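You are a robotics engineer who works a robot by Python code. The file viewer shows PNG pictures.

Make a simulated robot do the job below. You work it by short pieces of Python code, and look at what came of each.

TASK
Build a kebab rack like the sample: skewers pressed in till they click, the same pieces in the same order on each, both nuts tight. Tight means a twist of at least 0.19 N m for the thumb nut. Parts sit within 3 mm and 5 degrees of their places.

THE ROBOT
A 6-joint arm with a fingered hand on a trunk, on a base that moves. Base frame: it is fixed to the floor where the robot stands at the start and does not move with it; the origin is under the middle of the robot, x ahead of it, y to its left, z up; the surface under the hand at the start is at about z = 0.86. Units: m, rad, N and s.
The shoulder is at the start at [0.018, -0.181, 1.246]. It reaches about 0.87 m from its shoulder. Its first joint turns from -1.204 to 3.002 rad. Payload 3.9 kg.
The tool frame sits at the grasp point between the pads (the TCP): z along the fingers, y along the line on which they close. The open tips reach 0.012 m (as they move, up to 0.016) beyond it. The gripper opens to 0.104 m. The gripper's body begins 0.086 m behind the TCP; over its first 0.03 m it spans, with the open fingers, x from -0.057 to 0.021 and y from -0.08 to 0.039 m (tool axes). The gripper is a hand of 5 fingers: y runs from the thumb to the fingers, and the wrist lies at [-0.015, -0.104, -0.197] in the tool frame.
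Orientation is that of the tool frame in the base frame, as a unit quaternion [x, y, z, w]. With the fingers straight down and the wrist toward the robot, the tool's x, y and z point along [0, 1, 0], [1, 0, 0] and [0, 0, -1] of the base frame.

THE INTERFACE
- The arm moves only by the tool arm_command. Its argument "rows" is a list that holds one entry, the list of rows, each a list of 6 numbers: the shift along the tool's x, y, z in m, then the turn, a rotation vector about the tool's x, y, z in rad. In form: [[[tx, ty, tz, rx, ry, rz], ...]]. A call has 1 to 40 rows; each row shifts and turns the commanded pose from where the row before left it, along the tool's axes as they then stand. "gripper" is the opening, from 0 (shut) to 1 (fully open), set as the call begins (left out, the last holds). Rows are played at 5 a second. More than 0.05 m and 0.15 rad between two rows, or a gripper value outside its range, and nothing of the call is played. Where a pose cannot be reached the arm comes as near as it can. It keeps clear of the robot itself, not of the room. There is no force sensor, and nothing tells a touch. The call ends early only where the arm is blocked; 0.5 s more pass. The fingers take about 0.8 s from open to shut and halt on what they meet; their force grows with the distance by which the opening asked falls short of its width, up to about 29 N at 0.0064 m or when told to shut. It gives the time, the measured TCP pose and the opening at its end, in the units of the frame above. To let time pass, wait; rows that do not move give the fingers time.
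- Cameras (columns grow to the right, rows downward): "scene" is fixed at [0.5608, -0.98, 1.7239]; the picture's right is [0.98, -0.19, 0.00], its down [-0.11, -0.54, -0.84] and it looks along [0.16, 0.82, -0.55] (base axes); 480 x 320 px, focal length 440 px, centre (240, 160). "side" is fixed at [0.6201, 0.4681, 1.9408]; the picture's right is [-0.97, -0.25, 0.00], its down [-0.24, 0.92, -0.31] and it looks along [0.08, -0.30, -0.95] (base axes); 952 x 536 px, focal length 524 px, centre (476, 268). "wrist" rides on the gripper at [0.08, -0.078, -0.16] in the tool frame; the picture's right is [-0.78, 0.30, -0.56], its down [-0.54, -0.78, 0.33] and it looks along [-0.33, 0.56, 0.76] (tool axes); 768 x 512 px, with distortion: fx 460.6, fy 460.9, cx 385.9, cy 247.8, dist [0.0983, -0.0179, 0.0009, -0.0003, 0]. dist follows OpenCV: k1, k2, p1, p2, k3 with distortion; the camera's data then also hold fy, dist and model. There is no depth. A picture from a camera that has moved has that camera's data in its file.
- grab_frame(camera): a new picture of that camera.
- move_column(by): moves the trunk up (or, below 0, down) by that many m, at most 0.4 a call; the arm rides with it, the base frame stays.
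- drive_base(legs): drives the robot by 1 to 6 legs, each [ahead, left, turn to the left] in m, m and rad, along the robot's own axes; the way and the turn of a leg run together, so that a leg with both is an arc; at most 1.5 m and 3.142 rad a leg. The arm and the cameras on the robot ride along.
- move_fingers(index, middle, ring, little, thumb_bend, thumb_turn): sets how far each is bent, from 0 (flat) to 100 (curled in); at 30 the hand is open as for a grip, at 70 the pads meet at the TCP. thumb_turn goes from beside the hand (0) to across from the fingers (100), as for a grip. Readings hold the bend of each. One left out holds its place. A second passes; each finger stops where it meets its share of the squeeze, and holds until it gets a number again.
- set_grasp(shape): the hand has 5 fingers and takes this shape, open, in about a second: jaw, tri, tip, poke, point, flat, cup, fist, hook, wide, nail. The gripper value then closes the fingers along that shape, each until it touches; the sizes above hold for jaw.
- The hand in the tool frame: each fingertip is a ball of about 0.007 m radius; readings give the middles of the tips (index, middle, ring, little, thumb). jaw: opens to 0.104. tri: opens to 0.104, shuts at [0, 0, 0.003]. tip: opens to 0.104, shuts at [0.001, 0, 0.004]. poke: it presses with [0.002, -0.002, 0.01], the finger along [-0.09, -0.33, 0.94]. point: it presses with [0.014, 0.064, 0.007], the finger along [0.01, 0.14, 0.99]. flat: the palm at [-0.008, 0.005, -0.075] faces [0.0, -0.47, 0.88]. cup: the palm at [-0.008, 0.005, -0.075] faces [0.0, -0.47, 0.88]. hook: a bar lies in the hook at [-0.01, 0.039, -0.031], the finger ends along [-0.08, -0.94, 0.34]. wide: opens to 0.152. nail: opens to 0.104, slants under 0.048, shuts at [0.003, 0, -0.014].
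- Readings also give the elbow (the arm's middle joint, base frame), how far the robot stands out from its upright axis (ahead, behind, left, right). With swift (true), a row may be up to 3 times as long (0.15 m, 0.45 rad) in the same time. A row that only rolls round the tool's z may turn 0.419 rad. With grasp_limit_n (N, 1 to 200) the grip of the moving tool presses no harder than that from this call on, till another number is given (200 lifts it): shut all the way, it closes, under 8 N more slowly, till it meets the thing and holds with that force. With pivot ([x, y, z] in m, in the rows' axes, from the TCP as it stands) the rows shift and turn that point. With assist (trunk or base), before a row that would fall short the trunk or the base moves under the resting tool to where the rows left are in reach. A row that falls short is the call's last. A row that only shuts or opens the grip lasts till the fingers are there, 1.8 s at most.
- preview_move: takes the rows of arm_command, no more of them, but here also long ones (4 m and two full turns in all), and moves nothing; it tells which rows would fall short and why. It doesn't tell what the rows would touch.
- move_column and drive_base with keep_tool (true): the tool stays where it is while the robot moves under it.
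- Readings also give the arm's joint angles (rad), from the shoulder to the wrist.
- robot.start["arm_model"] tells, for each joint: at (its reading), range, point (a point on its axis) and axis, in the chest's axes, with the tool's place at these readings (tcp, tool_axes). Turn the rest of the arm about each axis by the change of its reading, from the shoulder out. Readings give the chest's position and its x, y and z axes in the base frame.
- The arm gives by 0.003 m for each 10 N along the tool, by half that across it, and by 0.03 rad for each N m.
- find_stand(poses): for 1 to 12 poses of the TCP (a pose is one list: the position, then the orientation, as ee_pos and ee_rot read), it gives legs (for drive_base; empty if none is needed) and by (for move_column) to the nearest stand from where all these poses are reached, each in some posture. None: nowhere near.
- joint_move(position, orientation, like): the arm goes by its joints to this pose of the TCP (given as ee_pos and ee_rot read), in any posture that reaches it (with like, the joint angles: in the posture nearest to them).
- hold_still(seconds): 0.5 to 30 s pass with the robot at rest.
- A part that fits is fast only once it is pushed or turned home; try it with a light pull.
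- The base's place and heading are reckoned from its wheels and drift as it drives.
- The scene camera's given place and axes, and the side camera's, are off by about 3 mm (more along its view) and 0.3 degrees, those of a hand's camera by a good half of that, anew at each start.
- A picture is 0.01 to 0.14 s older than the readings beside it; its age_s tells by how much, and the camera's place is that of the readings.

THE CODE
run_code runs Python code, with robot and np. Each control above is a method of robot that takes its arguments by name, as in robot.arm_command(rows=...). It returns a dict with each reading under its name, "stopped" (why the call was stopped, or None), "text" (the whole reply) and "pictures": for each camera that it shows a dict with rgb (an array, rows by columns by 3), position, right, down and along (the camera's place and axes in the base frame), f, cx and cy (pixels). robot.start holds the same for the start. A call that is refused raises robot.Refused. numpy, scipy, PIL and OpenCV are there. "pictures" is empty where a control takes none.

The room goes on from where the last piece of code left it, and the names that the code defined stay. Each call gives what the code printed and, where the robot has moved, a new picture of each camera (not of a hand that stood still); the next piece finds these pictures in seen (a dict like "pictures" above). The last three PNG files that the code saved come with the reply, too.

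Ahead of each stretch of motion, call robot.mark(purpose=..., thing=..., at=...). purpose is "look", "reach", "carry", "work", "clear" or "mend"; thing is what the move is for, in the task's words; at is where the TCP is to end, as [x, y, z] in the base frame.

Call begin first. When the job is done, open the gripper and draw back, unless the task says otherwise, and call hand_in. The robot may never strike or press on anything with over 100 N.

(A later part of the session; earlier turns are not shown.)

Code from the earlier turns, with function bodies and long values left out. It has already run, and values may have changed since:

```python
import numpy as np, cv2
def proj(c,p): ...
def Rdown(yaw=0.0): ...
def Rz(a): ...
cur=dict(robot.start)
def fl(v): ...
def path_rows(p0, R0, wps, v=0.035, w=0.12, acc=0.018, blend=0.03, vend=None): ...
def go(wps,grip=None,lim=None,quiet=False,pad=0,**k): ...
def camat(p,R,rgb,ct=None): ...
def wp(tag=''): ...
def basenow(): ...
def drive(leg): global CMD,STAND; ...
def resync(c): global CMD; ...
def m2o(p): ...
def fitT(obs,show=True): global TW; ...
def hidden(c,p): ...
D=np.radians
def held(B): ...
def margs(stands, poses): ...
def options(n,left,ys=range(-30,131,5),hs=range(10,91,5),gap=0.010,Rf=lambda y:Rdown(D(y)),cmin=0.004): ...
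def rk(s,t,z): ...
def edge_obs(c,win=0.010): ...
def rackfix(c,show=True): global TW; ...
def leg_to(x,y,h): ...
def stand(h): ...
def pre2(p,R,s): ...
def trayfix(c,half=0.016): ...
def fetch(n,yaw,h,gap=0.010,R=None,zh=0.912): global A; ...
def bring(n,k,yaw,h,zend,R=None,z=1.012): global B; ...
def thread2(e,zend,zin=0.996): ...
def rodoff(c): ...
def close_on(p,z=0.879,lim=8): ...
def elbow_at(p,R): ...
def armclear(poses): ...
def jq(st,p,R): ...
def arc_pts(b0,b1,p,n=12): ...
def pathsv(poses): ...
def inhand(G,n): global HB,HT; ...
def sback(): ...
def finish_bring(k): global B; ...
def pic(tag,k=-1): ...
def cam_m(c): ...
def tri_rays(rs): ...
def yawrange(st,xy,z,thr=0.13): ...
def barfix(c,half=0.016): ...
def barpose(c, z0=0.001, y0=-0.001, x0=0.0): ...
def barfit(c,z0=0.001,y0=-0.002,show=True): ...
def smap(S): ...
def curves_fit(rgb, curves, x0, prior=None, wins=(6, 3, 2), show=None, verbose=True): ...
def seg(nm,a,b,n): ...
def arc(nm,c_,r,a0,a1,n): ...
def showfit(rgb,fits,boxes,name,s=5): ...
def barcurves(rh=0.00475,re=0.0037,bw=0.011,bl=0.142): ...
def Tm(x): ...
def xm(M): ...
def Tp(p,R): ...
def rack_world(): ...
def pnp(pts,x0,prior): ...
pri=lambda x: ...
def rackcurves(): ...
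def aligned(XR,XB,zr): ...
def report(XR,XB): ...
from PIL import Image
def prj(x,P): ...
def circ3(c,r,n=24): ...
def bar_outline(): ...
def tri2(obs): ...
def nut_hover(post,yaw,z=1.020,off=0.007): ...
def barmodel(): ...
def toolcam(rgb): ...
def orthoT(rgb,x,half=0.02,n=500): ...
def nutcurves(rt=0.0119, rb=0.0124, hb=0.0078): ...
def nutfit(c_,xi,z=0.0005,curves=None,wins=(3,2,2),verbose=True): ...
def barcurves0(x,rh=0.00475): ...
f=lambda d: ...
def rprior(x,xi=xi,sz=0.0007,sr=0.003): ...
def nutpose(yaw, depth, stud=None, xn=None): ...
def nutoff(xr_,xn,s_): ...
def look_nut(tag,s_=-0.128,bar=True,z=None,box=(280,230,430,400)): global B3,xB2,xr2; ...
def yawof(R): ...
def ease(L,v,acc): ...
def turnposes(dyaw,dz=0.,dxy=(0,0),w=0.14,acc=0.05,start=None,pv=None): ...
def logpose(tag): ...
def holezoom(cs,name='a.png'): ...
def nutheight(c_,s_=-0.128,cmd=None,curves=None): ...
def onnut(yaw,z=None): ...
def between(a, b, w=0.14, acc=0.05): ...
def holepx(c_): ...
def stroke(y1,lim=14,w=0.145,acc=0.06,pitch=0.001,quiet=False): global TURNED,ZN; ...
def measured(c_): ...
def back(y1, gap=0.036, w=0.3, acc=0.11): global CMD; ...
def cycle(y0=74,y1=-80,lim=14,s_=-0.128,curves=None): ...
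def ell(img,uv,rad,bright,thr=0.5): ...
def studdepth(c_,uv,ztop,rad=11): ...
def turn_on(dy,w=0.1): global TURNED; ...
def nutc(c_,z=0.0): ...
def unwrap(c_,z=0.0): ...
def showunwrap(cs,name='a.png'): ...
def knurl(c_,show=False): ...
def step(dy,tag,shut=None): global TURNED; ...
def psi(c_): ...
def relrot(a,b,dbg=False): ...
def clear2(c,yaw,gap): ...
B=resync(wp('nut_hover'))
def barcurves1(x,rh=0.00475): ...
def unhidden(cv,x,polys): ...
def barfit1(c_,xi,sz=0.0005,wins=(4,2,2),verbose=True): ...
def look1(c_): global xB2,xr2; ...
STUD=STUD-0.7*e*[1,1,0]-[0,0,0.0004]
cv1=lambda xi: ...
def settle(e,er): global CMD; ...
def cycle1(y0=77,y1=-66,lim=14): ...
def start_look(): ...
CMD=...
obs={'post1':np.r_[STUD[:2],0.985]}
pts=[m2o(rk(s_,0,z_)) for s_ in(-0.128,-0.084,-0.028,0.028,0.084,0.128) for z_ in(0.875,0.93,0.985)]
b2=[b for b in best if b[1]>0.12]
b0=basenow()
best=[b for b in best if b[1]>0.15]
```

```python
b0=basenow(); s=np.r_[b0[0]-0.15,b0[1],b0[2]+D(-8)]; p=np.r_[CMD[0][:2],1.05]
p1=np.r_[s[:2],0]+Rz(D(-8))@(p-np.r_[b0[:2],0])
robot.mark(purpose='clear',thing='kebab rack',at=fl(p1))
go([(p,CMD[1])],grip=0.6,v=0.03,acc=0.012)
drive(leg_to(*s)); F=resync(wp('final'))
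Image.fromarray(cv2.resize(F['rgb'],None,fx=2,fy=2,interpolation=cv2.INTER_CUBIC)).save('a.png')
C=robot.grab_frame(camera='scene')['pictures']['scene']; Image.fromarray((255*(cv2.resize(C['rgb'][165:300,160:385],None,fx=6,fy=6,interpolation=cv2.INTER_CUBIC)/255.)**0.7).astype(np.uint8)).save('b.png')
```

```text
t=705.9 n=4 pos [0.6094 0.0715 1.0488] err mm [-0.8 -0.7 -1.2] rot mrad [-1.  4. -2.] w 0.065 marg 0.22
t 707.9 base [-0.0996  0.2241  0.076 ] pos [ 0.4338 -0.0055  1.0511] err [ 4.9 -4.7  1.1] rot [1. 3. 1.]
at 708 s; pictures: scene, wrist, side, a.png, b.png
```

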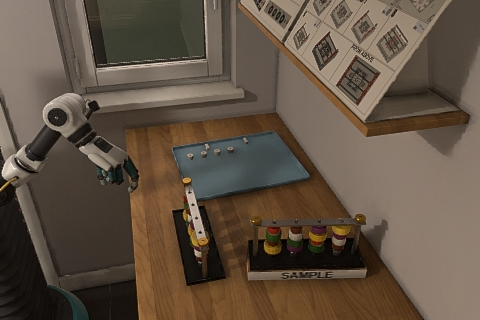

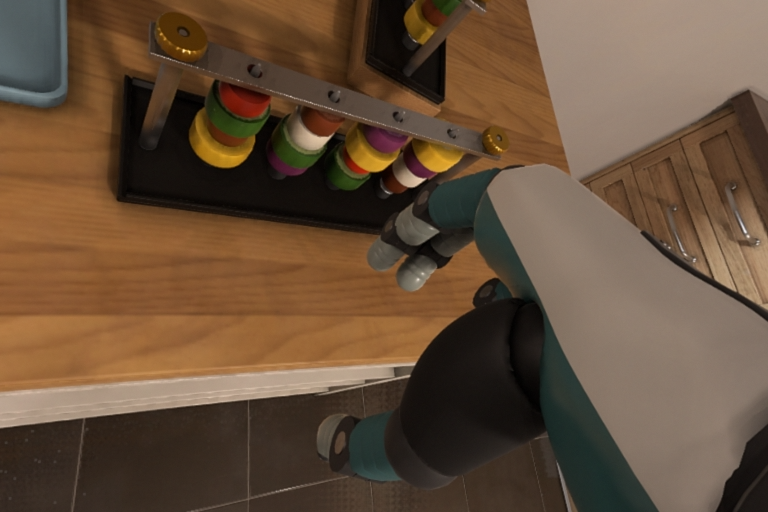

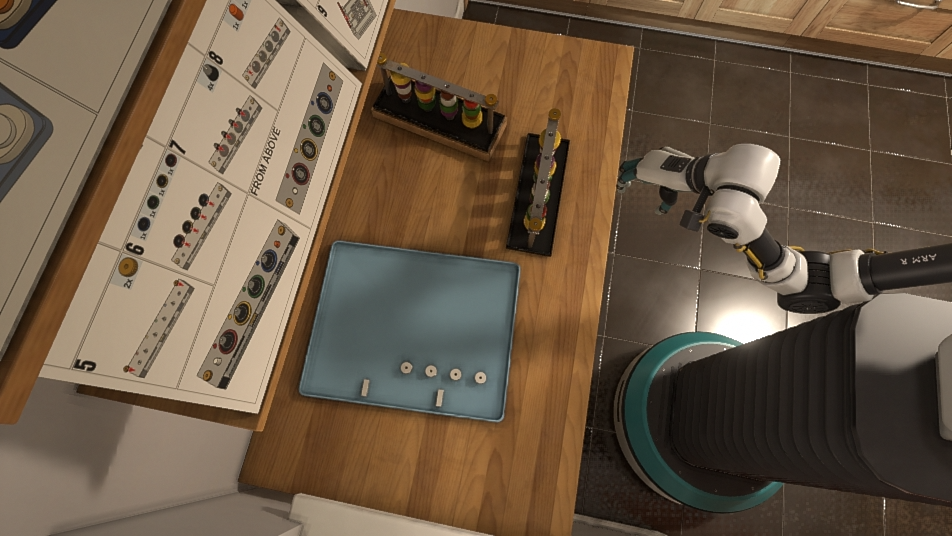

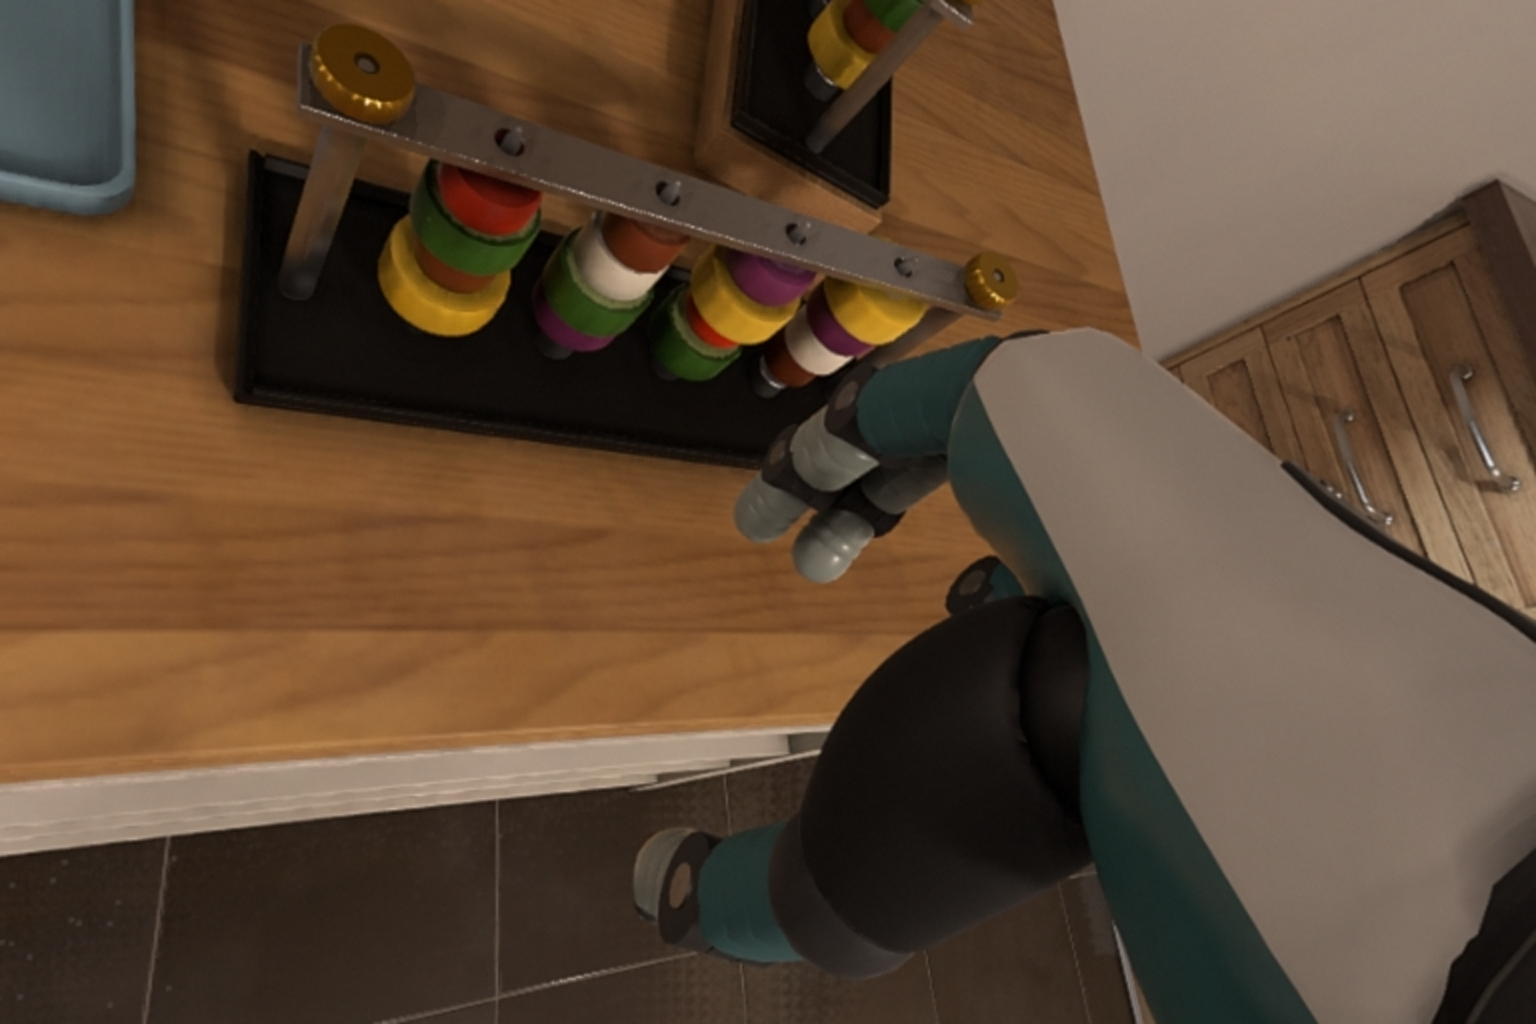

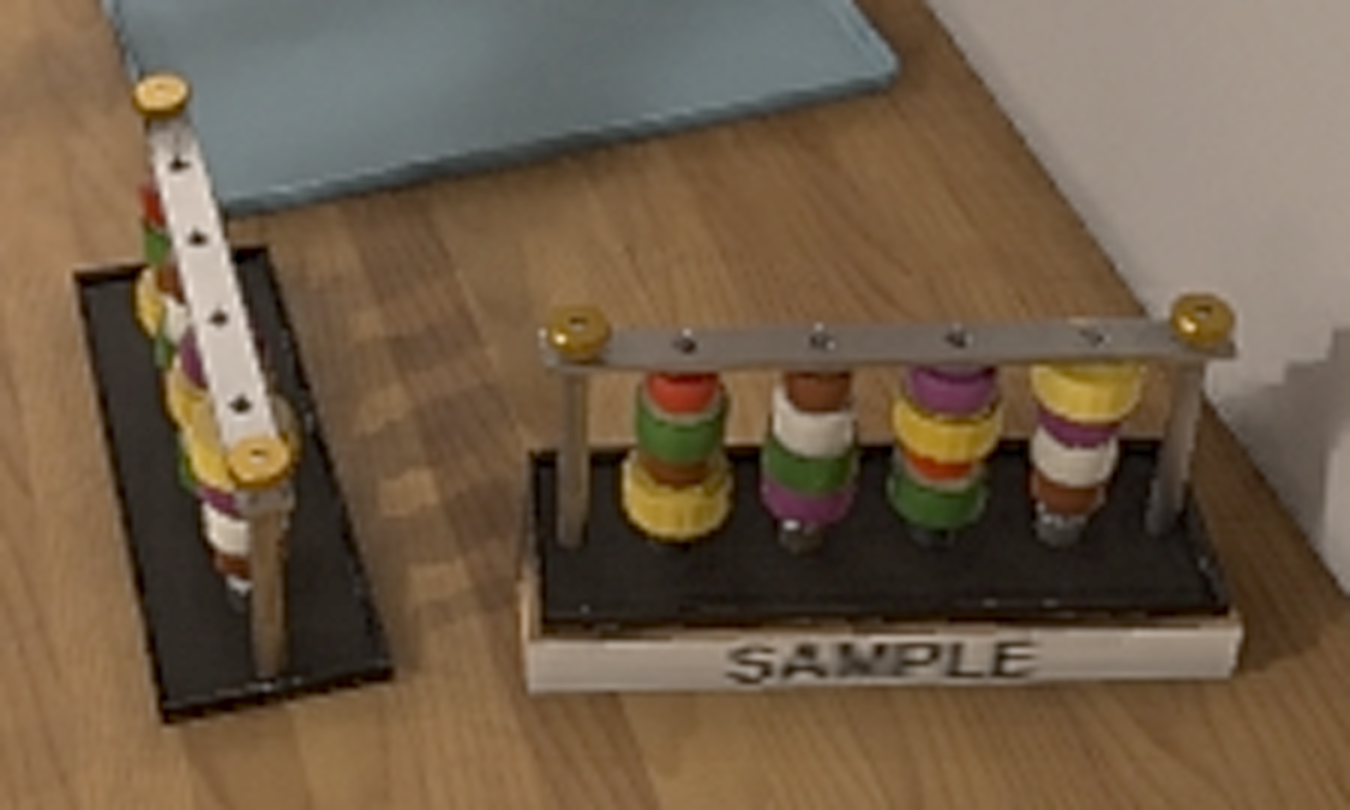

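Request:
hand_in()

```text
Handed in.
```

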